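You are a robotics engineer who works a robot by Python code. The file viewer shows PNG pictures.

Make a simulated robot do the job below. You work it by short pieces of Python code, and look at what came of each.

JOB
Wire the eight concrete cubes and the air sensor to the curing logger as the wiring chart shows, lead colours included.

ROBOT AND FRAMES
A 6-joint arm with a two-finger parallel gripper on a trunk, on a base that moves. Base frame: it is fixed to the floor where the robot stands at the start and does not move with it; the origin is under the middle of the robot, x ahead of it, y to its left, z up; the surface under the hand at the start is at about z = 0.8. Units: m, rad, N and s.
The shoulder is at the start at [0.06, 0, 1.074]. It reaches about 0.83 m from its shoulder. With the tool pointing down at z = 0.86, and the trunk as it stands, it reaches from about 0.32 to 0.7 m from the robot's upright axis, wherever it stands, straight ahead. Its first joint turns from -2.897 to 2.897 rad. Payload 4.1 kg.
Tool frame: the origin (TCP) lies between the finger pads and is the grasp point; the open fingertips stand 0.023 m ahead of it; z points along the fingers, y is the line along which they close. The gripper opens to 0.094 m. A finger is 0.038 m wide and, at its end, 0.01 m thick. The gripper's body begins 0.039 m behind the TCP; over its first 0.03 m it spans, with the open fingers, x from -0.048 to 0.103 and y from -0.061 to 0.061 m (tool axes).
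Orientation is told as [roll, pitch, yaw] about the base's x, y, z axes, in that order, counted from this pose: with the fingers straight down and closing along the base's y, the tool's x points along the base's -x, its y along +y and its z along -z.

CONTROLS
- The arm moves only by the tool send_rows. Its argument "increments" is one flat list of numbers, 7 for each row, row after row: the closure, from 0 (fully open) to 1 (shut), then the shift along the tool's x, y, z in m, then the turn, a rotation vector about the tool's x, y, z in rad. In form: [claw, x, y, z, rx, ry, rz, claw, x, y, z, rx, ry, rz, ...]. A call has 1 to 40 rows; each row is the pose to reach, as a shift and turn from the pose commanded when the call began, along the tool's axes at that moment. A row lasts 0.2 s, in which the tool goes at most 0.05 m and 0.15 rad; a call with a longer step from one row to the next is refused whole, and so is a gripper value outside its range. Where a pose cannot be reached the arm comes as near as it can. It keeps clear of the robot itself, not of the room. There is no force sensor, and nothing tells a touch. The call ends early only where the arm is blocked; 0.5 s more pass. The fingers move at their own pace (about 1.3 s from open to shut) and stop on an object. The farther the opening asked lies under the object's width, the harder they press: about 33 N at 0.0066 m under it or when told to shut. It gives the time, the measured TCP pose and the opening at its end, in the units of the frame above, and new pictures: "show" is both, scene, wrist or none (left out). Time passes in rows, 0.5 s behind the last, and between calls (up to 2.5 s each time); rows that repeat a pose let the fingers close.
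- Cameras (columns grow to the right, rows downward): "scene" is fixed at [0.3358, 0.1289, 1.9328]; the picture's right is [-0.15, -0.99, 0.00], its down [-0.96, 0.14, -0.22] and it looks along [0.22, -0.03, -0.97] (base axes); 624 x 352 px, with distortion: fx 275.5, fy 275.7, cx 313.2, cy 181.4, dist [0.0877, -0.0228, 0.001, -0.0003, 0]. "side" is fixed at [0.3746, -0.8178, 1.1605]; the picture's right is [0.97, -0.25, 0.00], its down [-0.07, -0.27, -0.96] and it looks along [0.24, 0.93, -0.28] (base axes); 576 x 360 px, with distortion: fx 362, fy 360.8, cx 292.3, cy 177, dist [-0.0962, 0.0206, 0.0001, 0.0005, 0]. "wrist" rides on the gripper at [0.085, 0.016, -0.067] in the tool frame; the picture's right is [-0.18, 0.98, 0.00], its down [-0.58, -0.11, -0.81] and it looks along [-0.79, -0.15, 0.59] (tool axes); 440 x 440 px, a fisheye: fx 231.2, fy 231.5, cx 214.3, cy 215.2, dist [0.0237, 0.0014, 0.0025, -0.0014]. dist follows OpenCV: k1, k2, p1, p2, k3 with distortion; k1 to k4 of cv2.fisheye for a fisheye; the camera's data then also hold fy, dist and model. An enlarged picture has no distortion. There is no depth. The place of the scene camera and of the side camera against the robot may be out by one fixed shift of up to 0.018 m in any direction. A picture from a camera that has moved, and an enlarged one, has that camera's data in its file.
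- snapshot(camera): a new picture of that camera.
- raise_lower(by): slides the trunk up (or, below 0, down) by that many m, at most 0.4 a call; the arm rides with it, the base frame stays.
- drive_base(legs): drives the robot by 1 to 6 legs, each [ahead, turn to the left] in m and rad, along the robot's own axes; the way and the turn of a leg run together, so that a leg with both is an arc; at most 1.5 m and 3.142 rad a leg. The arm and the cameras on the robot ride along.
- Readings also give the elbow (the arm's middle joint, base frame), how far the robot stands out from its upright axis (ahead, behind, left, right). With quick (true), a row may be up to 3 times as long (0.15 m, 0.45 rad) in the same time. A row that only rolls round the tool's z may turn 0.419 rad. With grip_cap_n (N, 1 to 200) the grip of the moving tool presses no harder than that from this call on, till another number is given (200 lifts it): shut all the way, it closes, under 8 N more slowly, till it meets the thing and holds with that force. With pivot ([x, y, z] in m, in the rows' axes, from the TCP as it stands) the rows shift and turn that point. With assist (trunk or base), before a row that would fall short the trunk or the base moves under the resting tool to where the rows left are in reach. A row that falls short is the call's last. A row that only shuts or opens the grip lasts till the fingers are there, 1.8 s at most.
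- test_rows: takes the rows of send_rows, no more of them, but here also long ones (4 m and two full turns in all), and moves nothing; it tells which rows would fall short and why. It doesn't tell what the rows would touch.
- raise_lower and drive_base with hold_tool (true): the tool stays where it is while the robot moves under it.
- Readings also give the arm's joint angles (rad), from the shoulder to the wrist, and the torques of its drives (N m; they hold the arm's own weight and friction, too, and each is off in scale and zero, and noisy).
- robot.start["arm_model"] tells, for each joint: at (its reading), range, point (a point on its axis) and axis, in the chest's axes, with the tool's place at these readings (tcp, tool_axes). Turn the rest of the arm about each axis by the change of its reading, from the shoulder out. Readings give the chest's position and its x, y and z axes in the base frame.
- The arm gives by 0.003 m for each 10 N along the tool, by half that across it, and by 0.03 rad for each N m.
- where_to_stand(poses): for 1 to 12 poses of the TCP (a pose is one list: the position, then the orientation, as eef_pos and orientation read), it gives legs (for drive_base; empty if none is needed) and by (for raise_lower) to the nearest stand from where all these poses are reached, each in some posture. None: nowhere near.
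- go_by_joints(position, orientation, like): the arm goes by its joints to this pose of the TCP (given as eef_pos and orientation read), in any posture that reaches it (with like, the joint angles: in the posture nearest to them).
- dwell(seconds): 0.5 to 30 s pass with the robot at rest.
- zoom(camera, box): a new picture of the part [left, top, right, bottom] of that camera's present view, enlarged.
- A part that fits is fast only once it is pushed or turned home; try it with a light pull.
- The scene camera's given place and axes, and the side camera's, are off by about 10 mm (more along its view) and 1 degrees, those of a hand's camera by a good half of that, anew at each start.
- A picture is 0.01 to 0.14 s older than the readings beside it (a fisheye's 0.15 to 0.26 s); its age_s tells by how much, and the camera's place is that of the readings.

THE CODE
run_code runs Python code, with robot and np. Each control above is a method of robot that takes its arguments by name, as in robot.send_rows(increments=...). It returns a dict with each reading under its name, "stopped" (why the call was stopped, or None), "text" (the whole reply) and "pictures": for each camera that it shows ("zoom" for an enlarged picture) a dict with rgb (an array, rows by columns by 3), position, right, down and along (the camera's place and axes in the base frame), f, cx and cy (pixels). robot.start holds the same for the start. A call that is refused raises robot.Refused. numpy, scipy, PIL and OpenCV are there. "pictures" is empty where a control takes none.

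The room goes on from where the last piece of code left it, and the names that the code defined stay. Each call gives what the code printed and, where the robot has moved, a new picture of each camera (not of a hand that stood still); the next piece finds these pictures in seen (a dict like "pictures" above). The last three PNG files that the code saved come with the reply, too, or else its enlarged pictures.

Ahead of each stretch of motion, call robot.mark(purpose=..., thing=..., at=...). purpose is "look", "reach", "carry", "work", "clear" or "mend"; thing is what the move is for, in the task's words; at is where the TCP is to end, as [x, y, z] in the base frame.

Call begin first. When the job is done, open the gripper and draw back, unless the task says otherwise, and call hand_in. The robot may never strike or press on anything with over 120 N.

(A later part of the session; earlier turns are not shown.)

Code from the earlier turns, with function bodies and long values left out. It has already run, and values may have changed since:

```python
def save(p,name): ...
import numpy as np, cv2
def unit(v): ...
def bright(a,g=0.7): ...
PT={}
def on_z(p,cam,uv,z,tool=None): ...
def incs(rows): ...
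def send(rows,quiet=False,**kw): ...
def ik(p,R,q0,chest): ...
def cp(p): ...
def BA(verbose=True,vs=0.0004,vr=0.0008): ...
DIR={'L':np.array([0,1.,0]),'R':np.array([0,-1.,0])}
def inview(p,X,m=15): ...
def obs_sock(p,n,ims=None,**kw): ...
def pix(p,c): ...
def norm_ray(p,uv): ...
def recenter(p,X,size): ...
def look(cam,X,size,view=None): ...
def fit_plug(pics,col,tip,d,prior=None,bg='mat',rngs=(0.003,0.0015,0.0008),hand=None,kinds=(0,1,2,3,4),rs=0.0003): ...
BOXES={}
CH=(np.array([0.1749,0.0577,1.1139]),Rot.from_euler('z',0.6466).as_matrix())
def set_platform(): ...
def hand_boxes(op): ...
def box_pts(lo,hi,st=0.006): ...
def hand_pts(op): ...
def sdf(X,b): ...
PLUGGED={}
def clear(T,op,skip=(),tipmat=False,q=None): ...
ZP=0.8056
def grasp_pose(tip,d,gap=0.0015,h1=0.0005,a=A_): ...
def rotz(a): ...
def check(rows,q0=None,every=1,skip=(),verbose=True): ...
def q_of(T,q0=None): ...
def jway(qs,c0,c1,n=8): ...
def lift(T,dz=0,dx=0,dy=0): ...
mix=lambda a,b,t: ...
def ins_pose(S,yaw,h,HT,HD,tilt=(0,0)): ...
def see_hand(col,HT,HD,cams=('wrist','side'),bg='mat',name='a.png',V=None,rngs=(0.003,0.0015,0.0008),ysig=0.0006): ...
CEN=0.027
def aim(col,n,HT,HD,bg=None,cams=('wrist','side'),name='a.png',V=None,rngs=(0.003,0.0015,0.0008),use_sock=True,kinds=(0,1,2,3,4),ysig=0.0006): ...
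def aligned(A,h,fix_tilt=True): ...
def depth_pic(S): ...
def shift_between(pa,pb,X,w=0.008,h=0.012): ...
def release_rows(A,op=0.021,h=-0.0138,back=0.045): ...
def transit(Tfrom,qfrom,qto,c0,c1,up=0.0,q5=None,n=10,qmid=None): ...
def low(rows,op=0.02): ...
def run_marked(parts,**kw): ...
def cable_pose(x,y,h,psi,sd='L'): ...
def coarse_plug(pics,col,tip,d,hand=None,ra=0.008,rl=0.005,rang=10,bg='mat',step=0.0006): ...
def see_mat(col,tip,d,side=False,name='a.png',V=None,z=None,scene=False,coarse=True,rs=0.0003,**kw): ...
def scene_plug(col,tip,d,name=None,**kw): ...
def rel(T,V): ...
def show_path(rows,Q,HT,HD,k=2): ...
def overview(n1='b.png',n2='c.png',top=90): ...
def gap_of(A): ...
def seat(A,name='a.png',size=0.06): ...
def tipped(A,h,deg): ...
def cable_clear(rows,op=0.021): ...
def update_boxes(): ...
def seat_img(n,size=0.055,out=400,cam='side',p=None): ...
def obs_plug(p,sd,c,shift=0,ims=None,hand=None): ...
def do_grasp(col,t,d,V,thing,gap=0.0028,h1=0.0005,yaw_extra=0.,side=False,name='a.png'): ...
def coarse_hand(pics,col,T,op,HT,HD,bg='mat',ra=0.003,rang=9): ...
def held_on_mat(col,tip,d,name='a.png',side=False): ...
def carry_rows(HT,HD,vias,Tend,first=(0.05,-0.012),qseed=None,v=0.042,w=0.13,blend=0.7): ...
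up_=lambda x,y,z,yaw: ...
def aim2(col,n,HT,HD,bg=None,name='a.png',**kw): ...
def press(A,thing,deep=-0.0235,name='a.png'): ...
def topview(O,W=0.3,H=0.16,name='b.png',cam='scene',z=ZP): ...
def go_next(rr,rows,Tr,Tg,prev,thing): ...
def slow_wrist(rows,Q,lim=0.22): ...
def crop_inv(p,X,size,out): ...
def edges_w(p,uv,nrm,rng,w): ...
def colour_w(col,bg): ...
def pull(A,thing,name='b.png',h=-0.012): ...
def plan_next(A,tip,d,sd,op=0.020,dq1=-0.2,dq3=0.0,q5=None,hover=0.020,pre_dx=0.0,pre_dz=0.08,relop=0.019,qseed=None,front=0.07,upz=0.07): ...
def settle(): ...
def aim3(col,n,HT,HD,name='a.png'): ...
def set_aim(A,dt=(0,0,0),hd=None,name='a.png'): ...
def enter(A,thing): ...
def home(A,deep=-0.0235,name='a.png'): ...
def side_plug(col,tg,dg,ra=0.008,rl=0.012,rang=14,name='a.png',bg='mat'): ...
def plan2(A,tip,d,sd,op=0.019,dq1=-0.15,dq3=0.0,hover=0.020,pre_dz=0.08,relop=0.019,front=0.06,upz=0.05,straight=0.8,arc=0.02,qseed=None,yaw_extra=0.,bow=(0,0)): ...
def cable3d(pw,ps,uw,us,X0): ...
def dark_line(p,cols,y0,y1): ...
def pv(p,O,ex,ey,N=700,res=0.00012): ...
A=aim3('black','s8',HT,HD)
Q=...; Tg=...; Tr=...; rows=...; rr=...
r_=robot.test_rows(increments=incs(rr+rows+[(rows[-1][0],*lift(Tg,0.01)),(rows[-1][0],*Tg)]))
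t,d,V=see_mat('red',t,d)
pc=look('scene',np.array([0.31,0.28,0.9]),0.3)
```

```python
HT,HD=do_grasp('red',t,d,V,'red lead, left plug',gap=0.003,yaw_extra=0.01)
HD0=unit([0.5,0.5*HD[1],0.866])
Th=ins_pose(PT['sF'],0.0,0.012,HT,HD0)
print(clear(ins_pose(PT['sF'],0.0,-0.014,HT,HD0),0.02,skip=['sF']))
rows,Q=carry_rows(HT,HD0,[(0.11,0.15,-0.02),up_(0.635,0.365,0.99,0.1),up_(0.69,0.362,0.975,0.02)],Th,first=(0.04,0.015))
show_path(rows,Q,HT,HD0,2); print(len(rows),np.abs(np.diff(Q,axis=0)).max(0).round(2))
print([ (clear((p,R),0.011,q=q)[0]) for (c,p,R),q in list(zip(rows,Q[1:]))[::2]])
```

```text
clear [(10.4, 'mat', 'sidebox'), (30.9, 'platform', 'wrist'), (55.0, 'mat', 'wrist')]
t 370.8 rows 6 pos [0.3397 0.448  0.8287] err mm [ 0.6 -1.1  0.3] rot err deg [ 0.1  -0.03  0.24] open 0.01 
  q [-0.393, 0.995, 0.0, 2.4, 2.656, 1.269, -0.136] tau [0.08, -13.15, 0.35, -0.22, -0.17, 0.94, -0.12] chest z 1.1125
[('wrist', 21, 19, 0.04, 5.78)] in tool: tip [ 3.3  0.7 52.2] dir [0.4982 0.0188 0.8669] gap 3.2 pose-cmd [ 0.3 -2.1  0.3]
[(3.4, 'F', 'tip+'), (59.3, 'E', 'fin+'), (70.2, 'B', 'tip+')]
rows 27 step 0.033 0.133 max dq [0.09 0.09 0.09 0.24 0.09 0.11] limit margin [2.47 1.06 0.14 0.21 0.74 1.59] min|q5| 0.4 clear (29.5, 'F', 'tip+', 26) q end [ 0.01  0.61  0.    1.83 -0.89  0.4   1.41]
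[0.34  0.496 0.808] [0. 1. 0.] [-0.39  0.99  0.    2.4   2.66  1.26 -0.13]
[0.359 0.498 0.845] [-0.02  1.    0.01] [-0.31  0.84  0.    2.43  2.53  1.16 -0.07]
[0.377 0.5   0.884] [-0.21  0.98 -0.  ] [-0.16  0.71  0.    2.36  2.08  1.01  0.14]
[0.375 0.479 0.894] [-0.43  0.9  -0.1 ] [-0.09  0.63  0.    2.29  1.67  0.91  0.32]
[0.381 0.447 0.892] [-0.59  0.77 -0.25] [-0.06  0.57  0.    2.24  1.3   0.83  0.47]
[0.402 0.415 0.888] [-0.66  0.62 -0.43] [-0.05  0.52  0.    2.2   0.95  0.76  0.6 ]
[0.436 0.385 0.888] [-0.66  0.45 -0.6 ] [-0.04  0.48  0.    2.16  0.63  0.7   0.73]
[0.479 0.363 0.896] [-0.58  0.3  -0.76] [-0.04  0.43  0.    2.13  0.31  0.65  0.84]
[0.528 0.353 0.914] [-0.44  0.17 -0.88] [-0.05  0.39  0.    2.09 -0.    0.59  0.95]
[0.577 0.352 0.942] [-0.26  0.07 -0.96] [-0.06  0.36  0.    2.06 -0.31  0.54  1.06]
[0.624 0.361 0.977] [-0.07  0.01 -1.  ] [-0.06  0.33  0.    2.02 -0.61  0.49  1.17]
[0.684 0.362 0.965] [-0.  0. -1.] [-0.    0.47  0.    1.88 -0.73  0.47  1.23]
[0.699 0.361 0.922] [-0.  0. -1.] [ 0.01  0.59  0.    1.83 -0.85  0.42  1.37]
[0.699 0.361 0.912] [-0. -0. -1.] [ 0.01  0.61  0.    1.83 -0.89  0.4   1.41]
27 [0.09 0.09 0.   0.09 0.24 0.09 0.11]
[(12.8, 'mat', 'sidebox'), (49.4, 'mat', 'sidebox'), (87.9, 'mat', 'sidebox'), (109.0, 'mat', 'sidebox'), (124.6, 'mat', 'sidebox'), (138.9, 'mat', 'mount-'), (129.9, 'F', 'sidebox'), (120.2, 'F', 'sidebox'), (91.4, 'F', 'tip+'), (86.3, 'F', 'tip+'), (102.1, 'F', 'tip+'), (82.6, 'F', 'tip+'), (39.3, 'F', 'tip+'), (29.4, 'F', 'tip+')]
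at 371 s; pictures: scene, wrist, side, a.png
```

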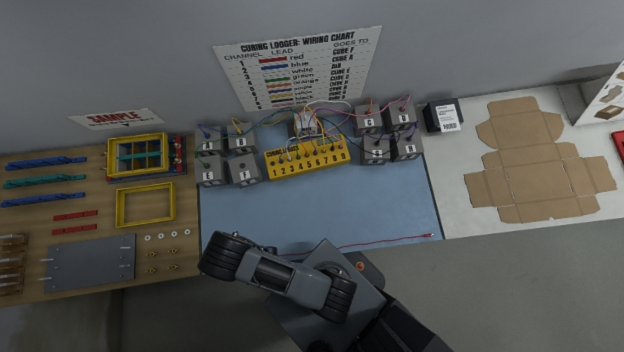

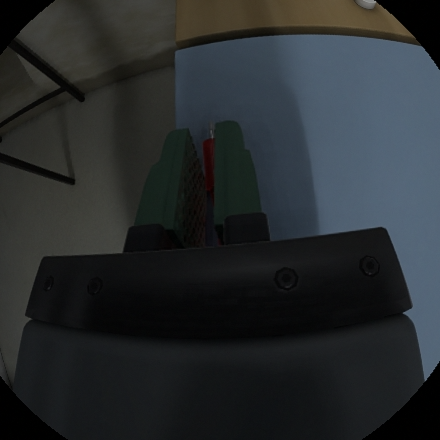

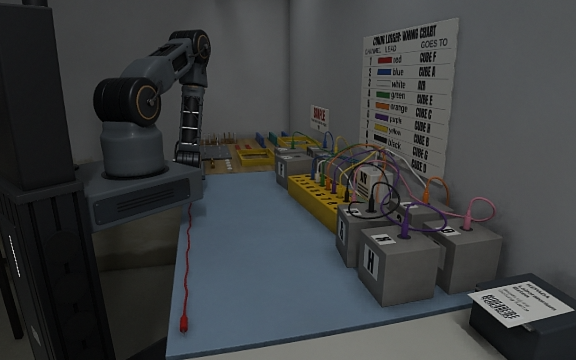

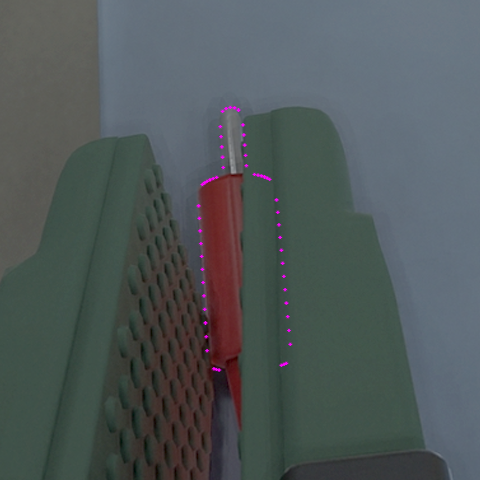

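```python
robot.mark(purpose='carry',thing='red plug to cube F',at=list(map(float,Th[0])))
send(rows); settle()
A=aim3('red','sF',HT,HD)
overview()
```

```text
t 376.7 rows 27 pos [0.6756 0.3623 0.9592] err mm [-0.1  1.3  0.6] rot err deg [-0.16  0.32  0.23] open 0.01 
  q [0.012, 0.613, 0.0, 1.831, -0.866, 0.407, 1.384] tau [0.94, -15.63, 0.29, -6.67, -0.19, -0.12, -0.12] chest z 1.1124
socket n 72 r 12.09 rms 0.07 view shift [-0.4  0.3 -0.6]
tip-socket mm [-0.33  0.71 12.02] dir [-0.0112  0.0033 -0.9999] [('wrist', 21, 21, 0.06, 5.76), ('side', 26, 26, 0.05, 5.74)] 
 in tool: tip [ 3.3  0.6 52.6] dir [0.5049 0.0157 0.863 ] pose-cmd [-0.3  0.9  0.5]
gap 3.4
at 377 s; pictures: scene, wrist, side, a.png, b.png, c.png
```

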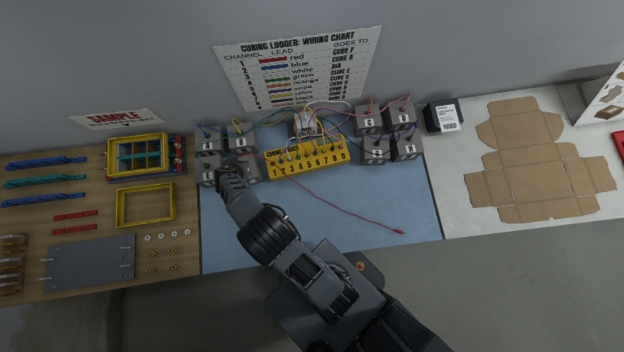

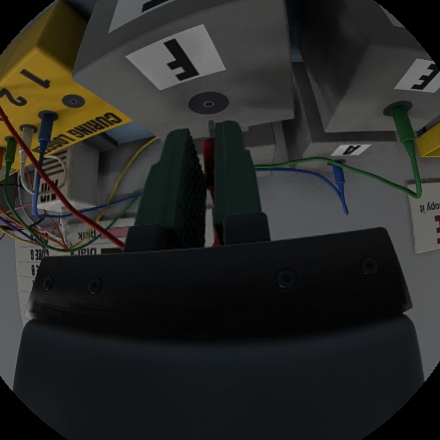

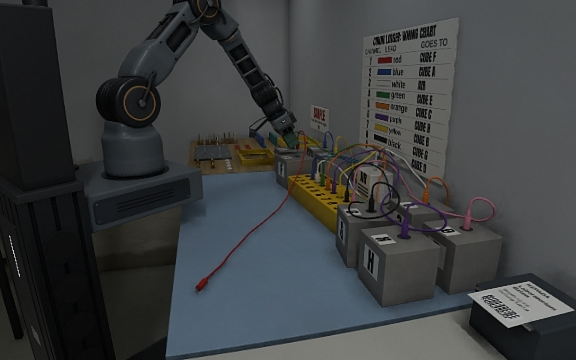

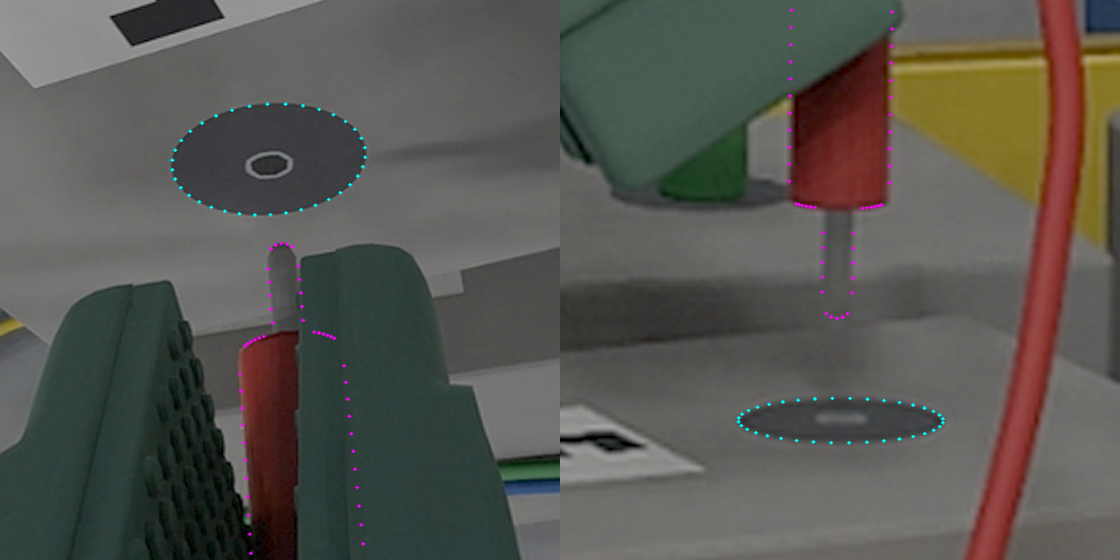

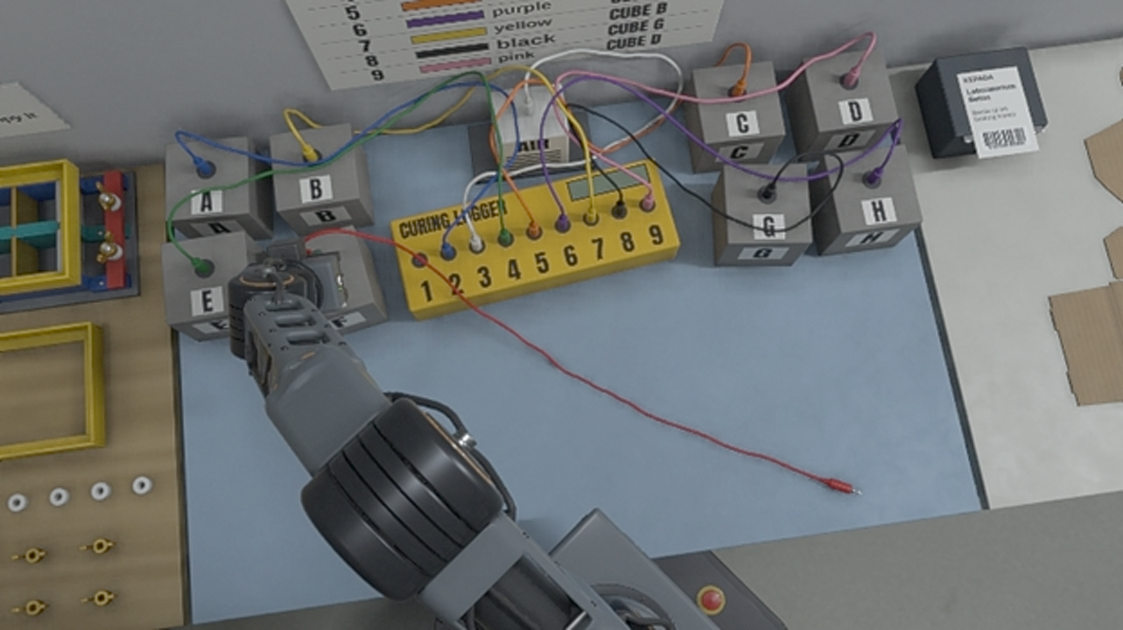

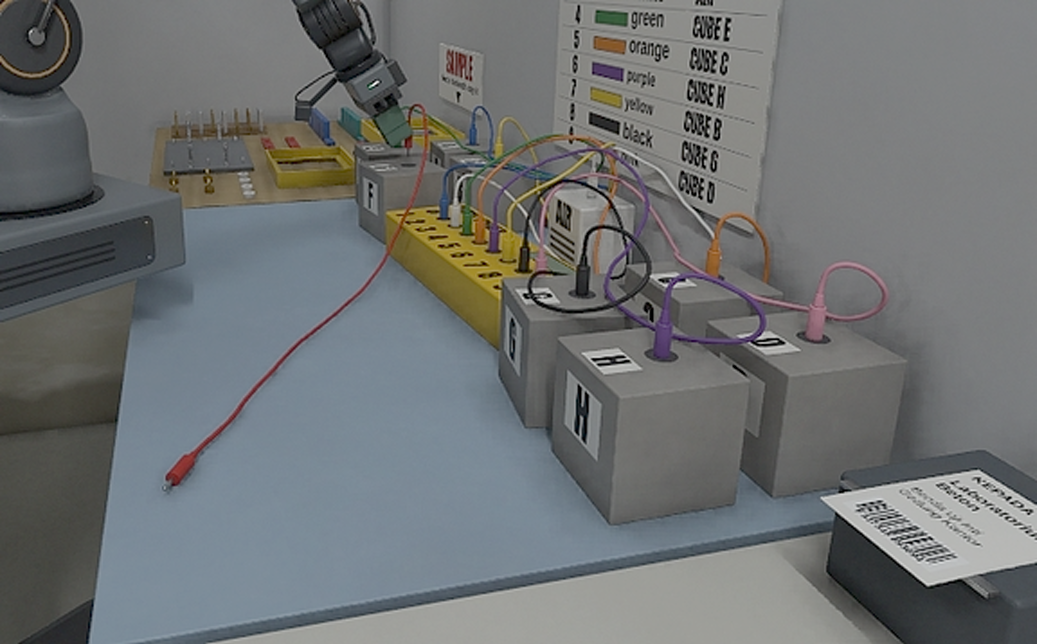

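```python
if press(A,'red plug in cube F',deep=-0.023):
    pull(A,'red plug in cube F'); print(shift_between(A['pa'],A['pc'],PT[A['n']]+[0,0,0.001]))
```

```text
t 378.6 rows 6 pos [0.675  0.3609 0.9402] err mm [-0.5  0.5  0.9] rot err deg [ 0.04 -0.24  0.4 ] open 0.01 
  q [0.01, 0.653, 0.0, 1.841, -1.014, 0.375, 1.538] tau [1.3, -14.82, 0.39, -4.81, -0.12, 0.32, -0.13] chest z 1.1125
lag at entry 0.3
t 379.7 rows 5 pos [0.675  0.3621 0.9321] err mm [-0.5  1.7  8.8] rot err deg [ 0.2  -0.98  0.43] open 0.0101 
  q [0.007, 0.675, 0.0, 1.843, -1.107, 0.363, 1.635] tau [0.6, -5.88, 0.27, -0.72, 0.39, 0.02, -0.09] chest z 1.1146
tip by hand pose, rel socket [  1.4  -0.1 -14.3]
t 380.6 rows 4 pos [0.6754 0.3624 0.9326] err mm [-0.1  2.  -1.7] rot err deg [-0.06 -0.01  0.34] open 0.0101 
  q [0.009, 0.67, 0.0, 1.836, -1.031, 0.372, 1.559] tau [0.63, -18.48, 0.3, -7.21, -0.41, 0.25, -0.07] chest z 1.1137
tip by hand pose, rel socket [  0.1   0.5 -14.1]
rose in pull 0.5
(array([-0.13,  0.  ]), 0.99)
at 381 s; pictures: scene, wrist, side, a.png, b.png
```

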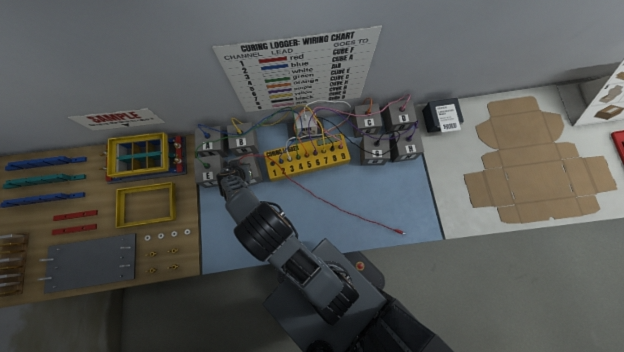

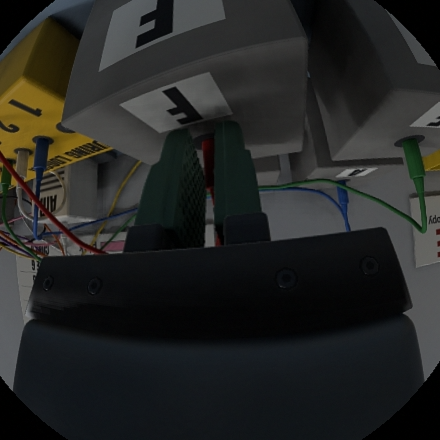

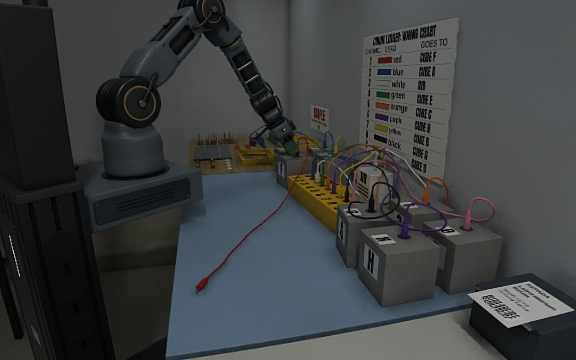

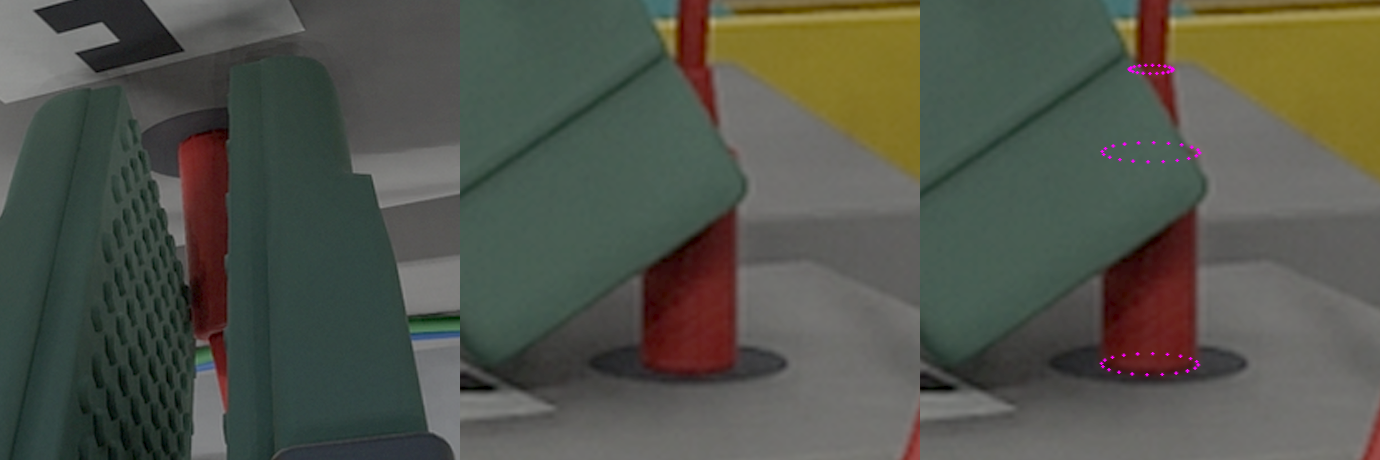

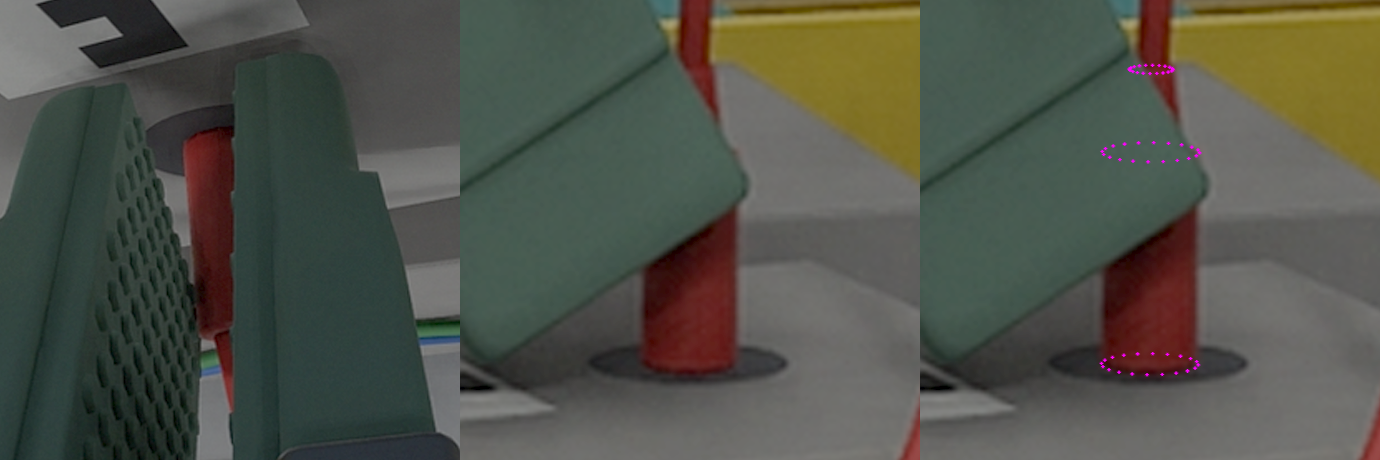

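```python
PLUGGED['sF']='red'
pc=robot.snapshot(camera='scene')['pictures']['scene']
tg=np.array(on_z(pc,'scene',np.array([405.5,233.7]),ZP)).ravel(); print(tg)
t,d=scene_plug('red',tg,unit([-0.45,-0.89,0]),'a.png',ra=0.008,rl=0.008,rang=12)
rr,rows,Tr,Tg,Q=plan2(A,t,d,'R',op=0.021,dq1=-0.3,dq3=0.2,front=0.08,upz=0.06,pre_dz=0.06,straight=0.0,qseed=[1.2,0.8,0,2.4,-1.8,1.2,0.1])
print(len(rr),len(rows),np.abs(np.diff(Q,axis=0)).max(0).round(2))
print([ (clear((p,R),0.021,q=q)[0]) for (c,p,R),q in list(zip(rows[2:],Q[1:]))[::2]])
r_=robot.test_rows(increments=incs(rr+rows+[(rows[-1][0],*lift(Tg,0.01)),(rows[-1][0],*Tg)])); print(r_['text'][:900])
```

```text
[ 0.3569 -0.2423  0.8056]
red scene: tip [ 0.3568 -0.2427  0.8056] dir [-0.4498 -0.8931  0.0001] [('scene', 42, 38, 0.1, 5.43)]
rows 22 step 0.046 0.137 max dq [0.09 0.1  0.09 0.06 0.04 0.1 ] limit margin [1.6  1.14 0.17 1.09 0.94 1.44] min|q5| 0.37 clear (30.4, 'mat', 'sidebox', 21) q end [ 1.26  0.91  0.    2.32 -1.77  1.06  0.11]
final clear [(10.4, 'mat', 'sidebox'), (55.0, 'mat', 'wrist'), (87.1, 'platform', 'wrist')] [ 1.26  0.99  0.    2.28 -1.79  1.07  0.14]
[0.6542 0.3608 0.9628] [ 0.51 -0.01 -0.86] [-0.02  0.57  0.    1.91 -0.97  0.4   1.52]
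[0.6089 0.3013 0.9865] [ 0.5  -0.13 -0.86] [-0.01  0.38  0.    2.13 -1.02  0.5   1.47]
[0.6154 0.1664 0.9726] [ 0.41 -0.39 -0.83] [ 0.23  0.38  0.    2.24 -1.15  0.6   1.19]
[0.5871 0.0369 0.9569] [ 0.24 -0.6  -0.76] [ 0.49  0.41  0.    2.32 -1.3   0.71  0.89]
[ 0.5313 -0.07    0.9393] [ 0.02 -0.74 -0.68] [ 0.76  0.49  0.    2.37 -1.44  0.83  0.59]
[ 0.4592 -0.1486  0.9176] [-0.2  -0.79 -0.59] [ 1.01  0.61  0.    2.4  -1.59  0.94  0.3 ]
[ 0.3855 -0.197   0.8842] [-0.37 -0.78 -0.51] [ 1.24  0.78  0.    2.38 -1.72  1.04  0.06]
[ 0.3777 -0.2012  0.8485] [-0.39 -0.77 -0.5 ] [ 1.26  0.91  0.    2.32 -1.77  1.06  0.11]
3 24 [0.09 0.1  0.   0.09 0.06 0.04 0.1 ]
[(19.6, 'sF', 'tip+'), (65.8, 'F', 'tip+'), (66.7, 'F', 'tip+'), (84.7, 's3', 'tip+'), (85.2, 'logger', 'tip+'), (100.1, 'platform', 'camera'), (109.9, 'G', 'tip-'), (102.9, 'platform', 'wrist'), (91.5, 'mat', 'sidebox'), (66.0, 'mat', 'sidebox'), (32.9, 'mat', 'sidebox')]
every row is in reach
at 381 s; pictures: scene, wrist, side, a.png
```

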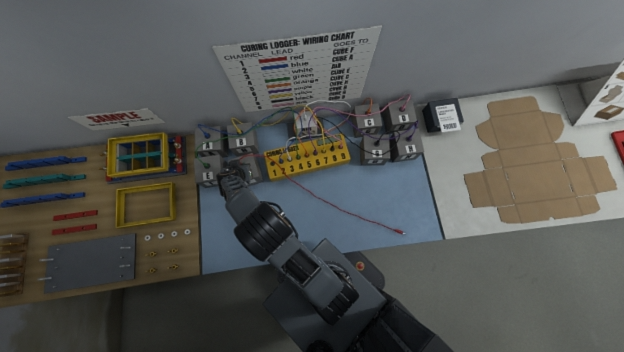

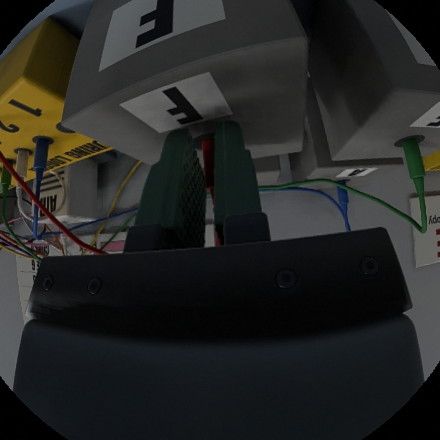

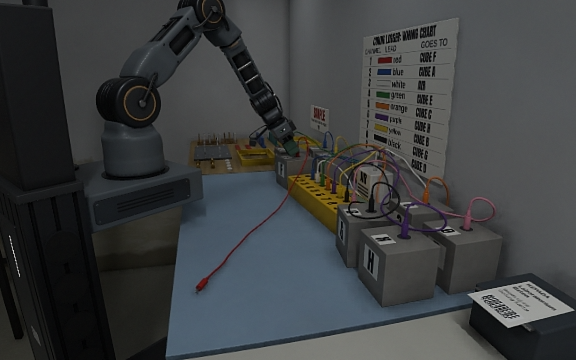

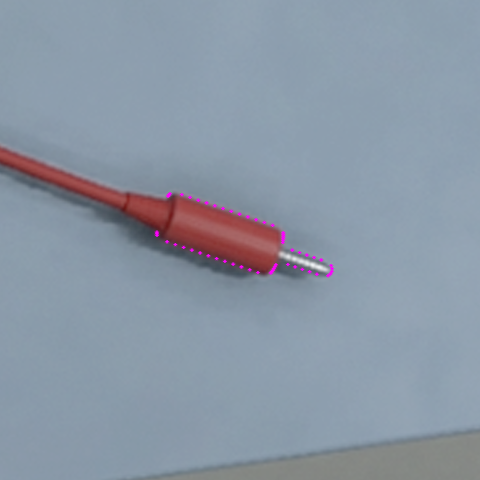

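```python
go_next(rr,rows,Tr,Tg,'red plug in cube F','red lead, free plug')
settle()
t,d,V=see_mat('red',t,d,side=True)
save(np.hstack([seat_img('sF'),seat_img('sE')]),'b.png')
```

```text
t 381.8 rows 3 pos [0.6755 0.3604 0.9318] err mm [ 0.  -0.  -0.7] rot err deg [-0.11  0.16  0.31] open 0.0191 
  q [0.012, 0.67, 0.0, 1.84, -1.031, 0.368, 1.557] tau [0.3, -16.55, 0.43, -6.03, -0.34, -0.1, -0.05] chest z 1.114
t 387.1 rows 24 pos [ 0.3779 -0.2012  0.8485] err mm [ 0.2 -0.   0. ] rot err deg [ 0.04 -0.08 -0.03] open 0.0203 
  q [1.265, 0.908, 0.0, 2.321, -1.77, 1.063, 0.099] tau [0.46, -13.19, 0.37, -0.59, -0.06, 0.95, -0.05] chest z 1.114
tip [ 0.3564 -0.2417  0.8055] dir [-0.4562 -0.8899  0.0032] [('wrist', 37, 28, 0.08, 5.59), ('side', 57, 45, 0.1, 5.55)] 
 in tool: tip [-15.1   1.2  60.4] dir [0.5018 0.0058 0.865 ] pose-cmd [-0.  -1.   0.2]
at 388 s; pictures: scene, wrist, side, a.png, b.png
```

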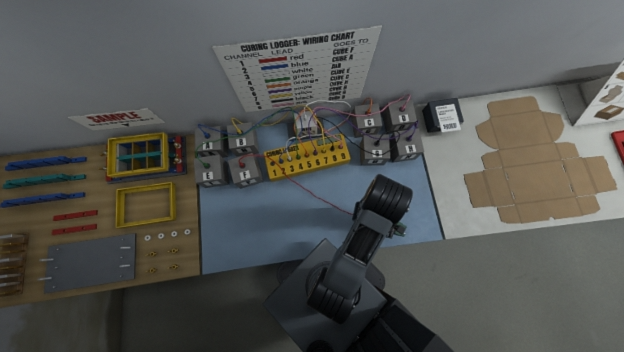

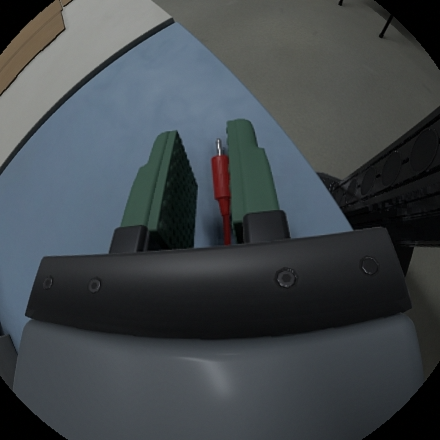

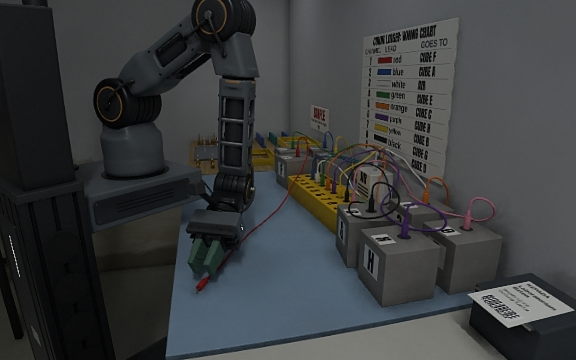

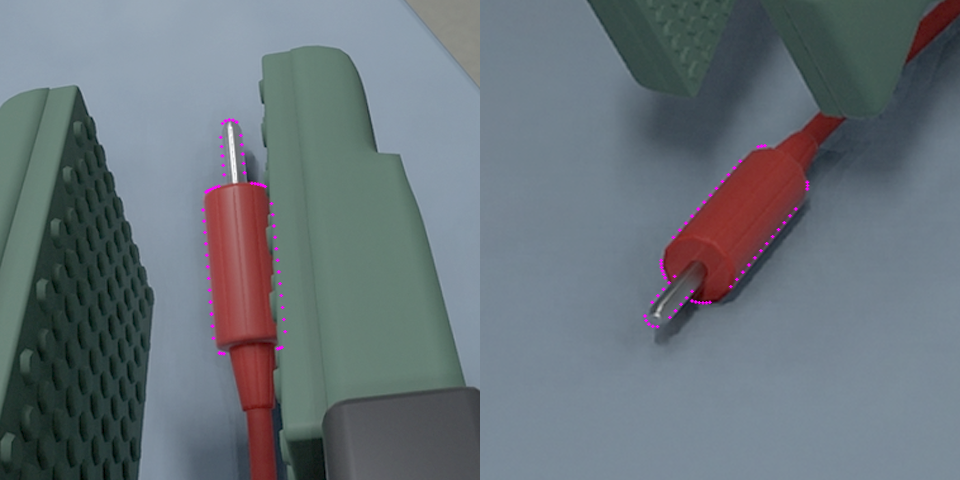

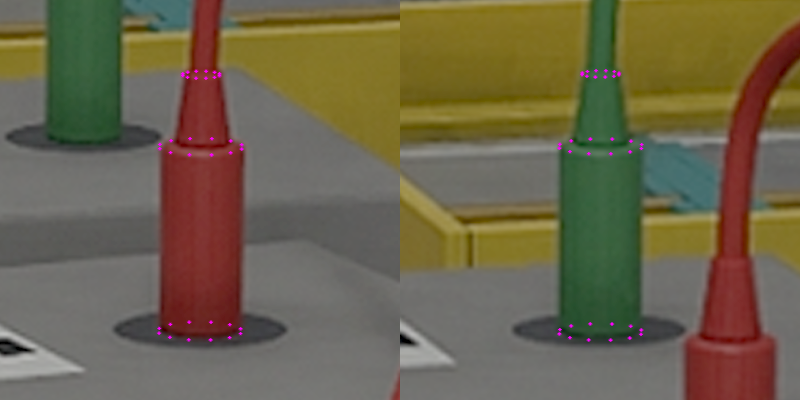

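```python
HT,HD=do_grasp('red',t,d,V,'red lead, free plug',gap=0.0036)
HD0=unit([0.5,0.5*HD[1],0.866])
for yaw in (-0.15,-0.08,0.7):
    T_=ins_pose(PT['s1'],yaw,-0.014,HT,HD0); print(yaw,clear(T_,0.018,skip=['s1']),q_of(T_,[0.3,0.6,0,2.0,-1.6*np.sign(yaw),-0.3,1.3*np.sign(yaw)]).round(2))
Th=ins_pose(PT['s1'],-0.08,0.012,HT,HD0)
rows,Q=carry_rows(HT,HD0,[(0.2,0.10,0.06),up_(0.59,0.02,1.19,-0.2),up_(0.68,0.17,1.33,0.05),up_(0.765,0.25,1.29,0.1),up_(0.765,0.255,1.13,0.0),up_(0.72,0.25,1.0,-0.08)],Th,first=(0.05,0.008),v=0.047,w=0.14)
show_path(rows,Q,HT,HD0,2); print(len(rows),np.abs(np.diff(Q,axis=0)).max(0).round(2))
```

```text
clear [(10.4, 'mat', 'sidebox'), (55.0, 'mat', 'wrist'), (87.1, 'platform', 'wrist')]
t 389.4 rows 6 pos [ 0.3783 -0.2006  0.8293] err mm [ 0.5 -1.5  1. ] rot err deg [-0.03  0.05 -0.22] open 0.0105 
  q [1.258, 0.981, 0.0, 2.279, -1.773, 1.068, 0.136] tau [-0.02, -13.67, 0.31, -0.48, 0.09, 1.0, -0.11] chest z 1.114
[('wrist', 19, 16, 0.08, 5.95)] in tool: tip [ 2.9  1.3 52.3] dir [0.4982 0.0386 0.8662] gap 2.8 pose-cmd [ 0.6 -1.6  0.9]
-0.15 [(3.2, 'logger', 'tip+'), (10.1, 's2', 'tip-'), (12.2, 'F', 'body')] [ 0.21  0.69  0.    1.99  1.65 -0.3  -1.13]
-0.08 [(3.1, 'logger', 'tip+'), (10.0, 's2', 'tip-'), (12.3, 'F', 'body')] [ 0.22  0.69  0.    2.    1.54 -0.26 -1.1 ]
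0.7 [(3.1, 'logger', 'tip+'), (3.6, 's2', 'fin-'), (25.4, 's3', 'body')] [ 0.43  0.68  0.    2.01 -1.43 -0.22  0.99]
rows 37 step 0.048 0.143 max dq [0.09 0.12 0.17 0.27 0.12 0.29] limit margin [1.6  1.08 0.23 1.09 0.78 1.18] min|q5| 0.26 clear (22.9, 's2', 'tip-', 36) q end [ 0.22  0.61  0.    2.02 -1.39  0.26  1.82]
[ 0.356 -0.24   0.808] [-0.47 -0.88  0.  ] [ 1.25  0.98  0.    2.29 -1.77  1.07  0.14]
[ 0.369 -0.239  0.855] [-0.48 -0.88  0.01] [ 1.22  0.81  0.    2.34 -1.68  1.06  0.02]
[ 0.412 -0.223  0.929] [-0.54 -0.84  0.  ] [ 1.1   0.57  0.    2.32 -1.4   1.08 -0.17]
[ 0.448 -0.186  0.981] [-0.63 -0.76 -0.15] [ 1.01  0.36  0.    2.27 -1.1   1.08 -0.25]
[ 0.477 -0.148  1.012] [-0.66 -0.66 -0.37] [ 0.96  0.2   0.    2.24 -0.87  1.06 -0.25]
[ 0.504 -0.111  1.04 ] [-0.61 -0.54 -0.58] [ 0.92  0.06  0.    2.21 -0.67  1.02 -0.22]
[ 0.531 -0.074  1.072] [-0.5  -0.41 -0.76] [ 0.89 -0.06  0.    2.18 -0.48  0.98 -0.17]
[ 0.557 -0.038  1.11 ] [-0.34 -0.27 -0.9 ] [ 0.87 -0.18  0.    2.16 -0.3   0.94 -0.11]
[ 0.578 -0.002  1.156] [-0.14 -0.11 -0.98] [ 0.85 -0.29  0.    2.13 -0.13  0.9  -0.04]
[0.604 0.042 1.21 ] [-0.01 -0.   -1.  ] [ 0.76 -0.32  0.    2.03 -0.06  0.92  0.06]
[0.642 0.106 1.27 ] [-0. -0. -1.] [ 0.58 -0.21  0.    1.75 -0.09  1.08  0.14]
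[0.684 0.17  1.318] [-0.  0. -1.] [ 0.44 -0.02  0.    1.42 -0.11  1.22  0.17]
[0.744 0.23  1.296] [-0. -0. -1.] [ 0.34  0.21  0.    1.21 -0.14  1.21  0.23]
[0.765 0.252 1.221] [-0. -0. -1.] [ 0.3   0.27  0.    1.36 -0.19  1.02  0.34]
[0.76  0.254 1.127] [ 0. -0. -1.] [ 0.28  0.29  0.    1.61 -0.28  0.77  0.52]
[0.733 0.251 1.036] [ 0. -0. -1.] [ 0.25  0.33  0.    1.85 -0.47  0.54  0.8 ]
[0.711 0.25  0.945] [-0. -0. -1.] [ 0.23  0.45  0.    1.99 -0.84  0.35  1.24]
[0.704 0.249 0.883] [-0. -0. -1.] [ 0.22  0.58  0.    2.02 -1.3   0.27  1.72]
[0.704 0.249 0.872] [-0. -0. -1.] [ 0.22  0.61  0.    2.02 -1.39  0.26  1.82]
37 [0.09 0.12 0.   0.17 0.27 0.12 0.29]
at 389 s; pictures: scene, wrist, side, a.png
```

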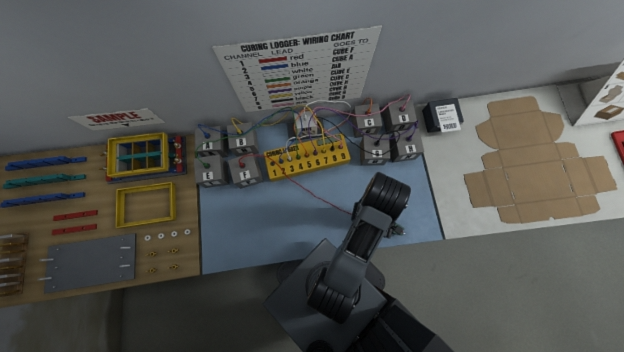

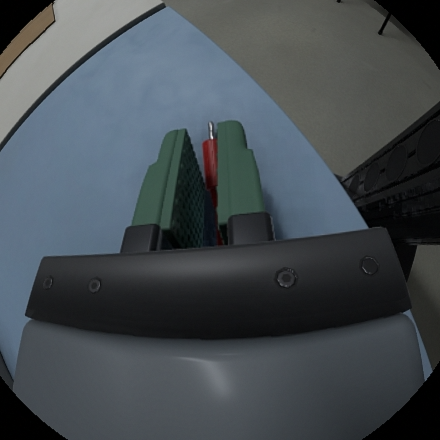

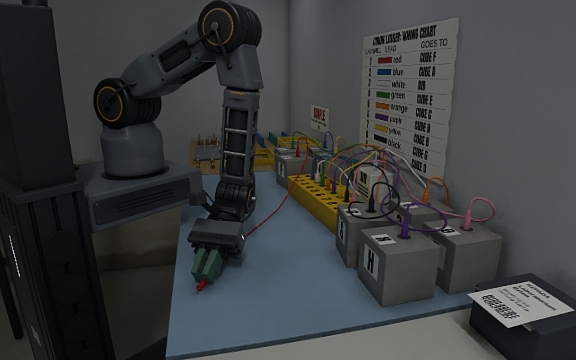

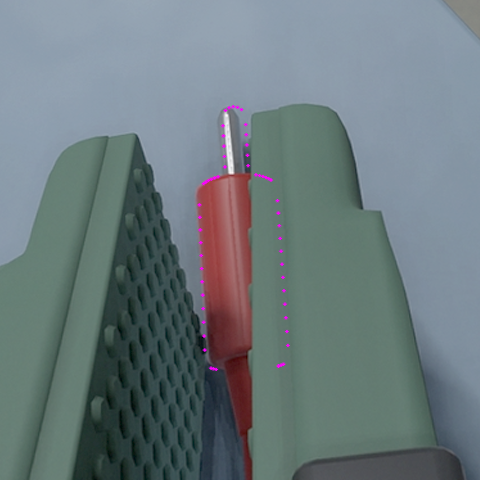

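```python
HT=np.array([0.0032,0.0003,0.0521]); HD=HD0=unit([0.499,0.006,0.866])
Th=ins_pose(PT['s1'],-0.08,0.012,HT,HD0)
rows,Q=carry_rows(HT,HD0,[(0.2,0.10,0.06),up_(0.59,0.02,1.19,-0.2),up_(0.68,0.17,1.33,0.05),up_(0.765,0.25,1.29,0.1),up_(0.765,0.255,1.13,0.0),up_(0.72,0.25,1.0,-0.08)],Th,first=(0.05,0.008),v=0.044,w=0.135)
print(len(rows)); assert len(rows)<=40
robot.mark(purpose='carry',thing='red plug to logger channel 1',at=list(map(float,Th[0])))
send(rows); settle()
A=aim3('red','s1',HT,HD)
overview()
```

```text
rows 39 step 0.045 0.138 max dq [0.09 0.11 0.16 0.26 0.12 0.28] limit margin [1.6  1.08 0.22 1.09 0.78 1.17] min|q5| 0.25 clear (23.3, 's2', 'tip-', 38) q end [ 0.23  0.61  0.    2.02 -1.4   0.25  1.84]
39
t 397.5 rows 39 pos [0.6809 0.2522 0.9177] err mm [ 0.   1.2 -0.7] rot err deg [-0.31 -0.11  0.43] open 0.0105 
  q [0.227, 0.614, 0.0, 2.019, -1.403, 0.253, 1.833] tau [0.48, -15.13, 0.41, -5.75, -0.24, 0.07, -0.09] chest z 1.1139
socket n 72 r 10.04 rms 0.12 view shift [ 0.1  1.4 -0.3]
tip-socket mm [ 0.63  0.26 11.53] dir [ 0.0042 -0.0048 -1.    ] [('wrist', 21, 20, 0.06, 5.71), ('side', 26, 26, 0.08, 5.73)] 
 in tool: tip [ 3.2  0.1 51.9] dir [0.4958 0.0053 0.8684] pose-cmd [ 0.8  0.4 -0.6]
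gap 3.2
at 398 s; pictures: scene, wrist, side, a.png, b.png, c.png
```

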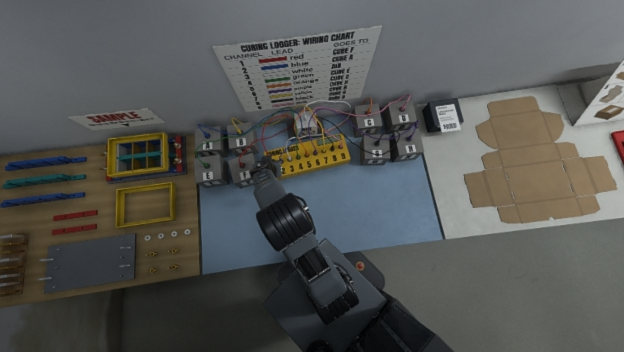

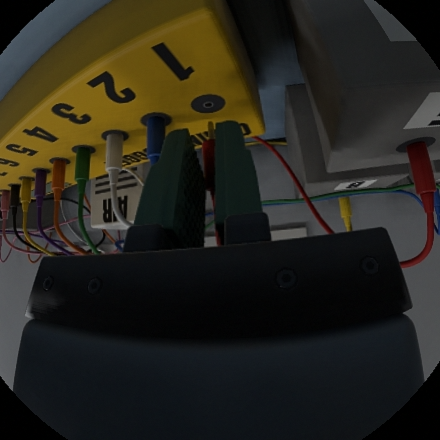

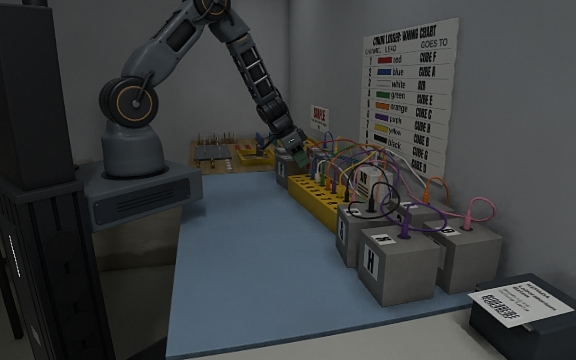

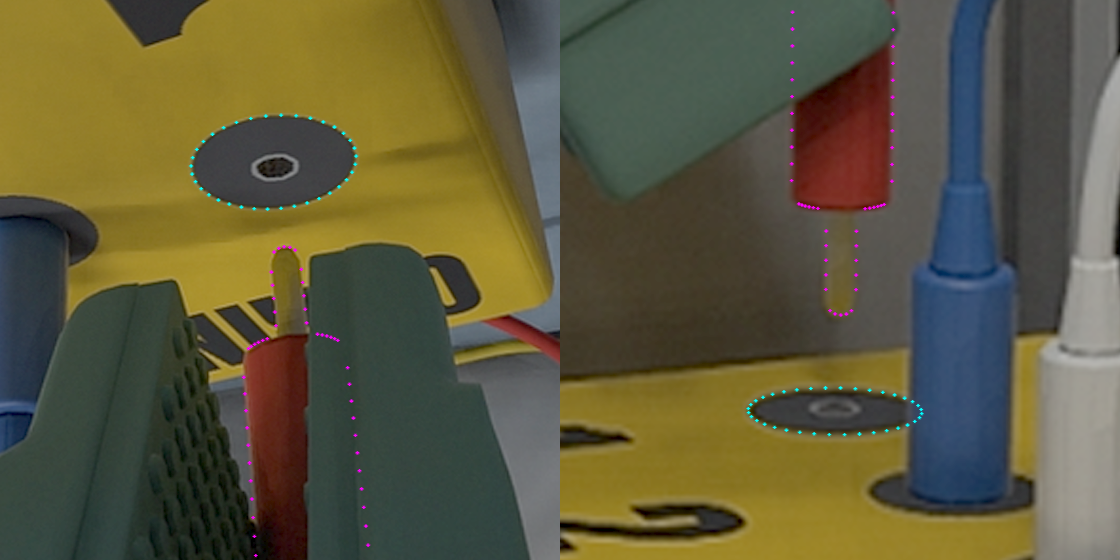

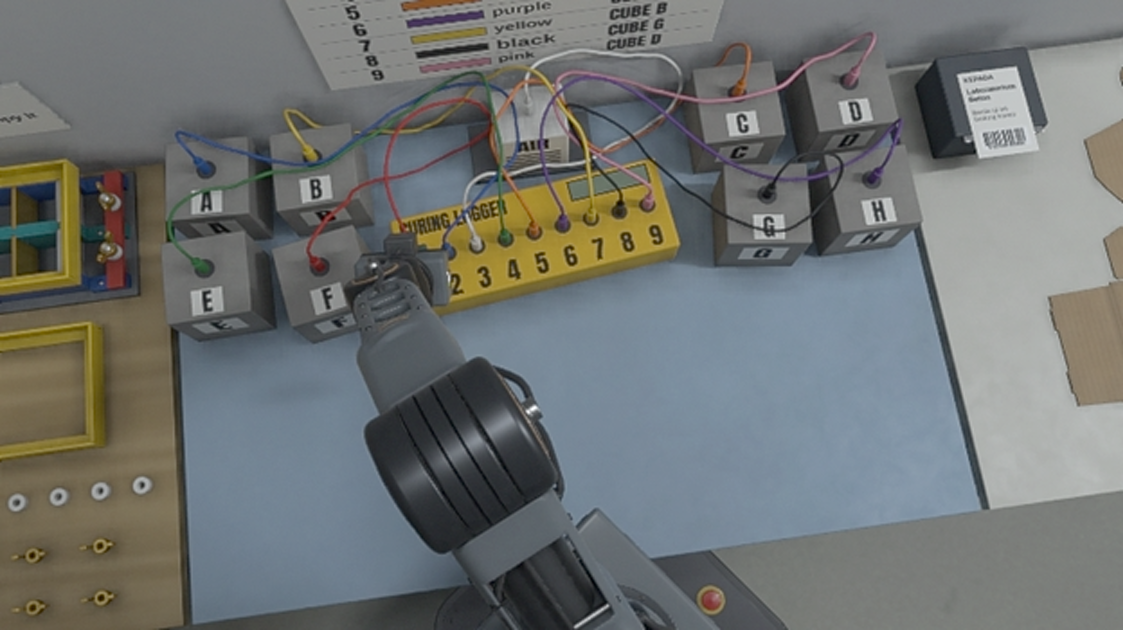

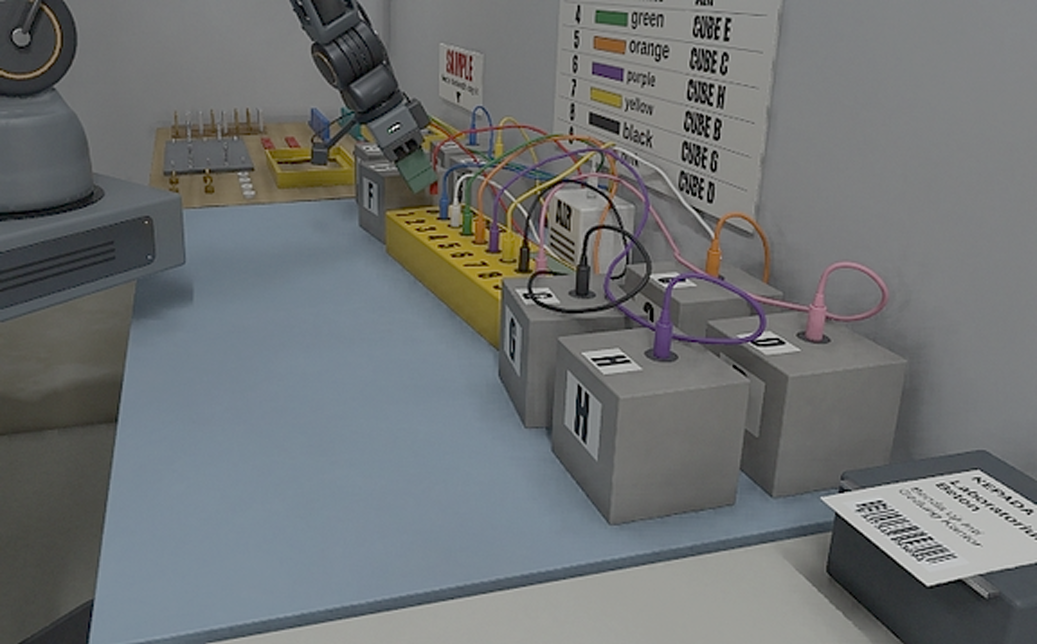

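```python
if press(A,'red plug in channel 1',deep=-0.0228):
    pull(A,'red plug in channel 1'); print(shift_between(A['pa'],A['pc'],PT[A['n']]+[0,0,0.001]))
```

```text
t 399.4 rows 6 pos [0.6814 0.252  0.9032] err mm [1.  1.5 3.2] rot err deg [ 0.18 -0.12 -0.06] open 0.0105 
  q [0.232, 0.654, 0.0, 2.012, -1.534, 0.237, 1.974] tau [0.57, -12.93, 0.38, -4.27, -0.11, 0.54, -0.08] chest z 1.1134
lag at entry 3.8
t 400.6 rows 5 pos [0.6798 0.2529 0.8925] err mm [-0.6  2.4  8.3] rot err deg [ 0.11 -0.92 -0.23] open 0.0105 
  q [0.229, 0.686, 0.0, 2.009, -1.684, 0.248, 2.129] tau [0.61, -6.85, 0.38, -0.94, 0.14, -0.28, -0.1] chest z 1.1142
tip by hand pose, rel socket [ -0.9   0.1 -13.9]
t 401.4 rows 4 pos [0.6802 0.2527 0.893 ] err mm [-0.2  2.2 -2. ] rot err deg [ 0.06  0.24 -0.14] open 0.0105 
  q [0.234, 0.679, 0.0, 2.005, -1.585, 0.236, 2.026] tau [1.75, -16.43, 0.3, -5.8, -0.09, 0.83, -0.11] chest z 1.1124
tip by hand pose, rel socket [ -1.3   0.3 -13.4]
rose in pull 0.5
(array([0., 0.]), 0.99)
at 402 s; pictures: scene, wrist, side, a.png, b.png
```

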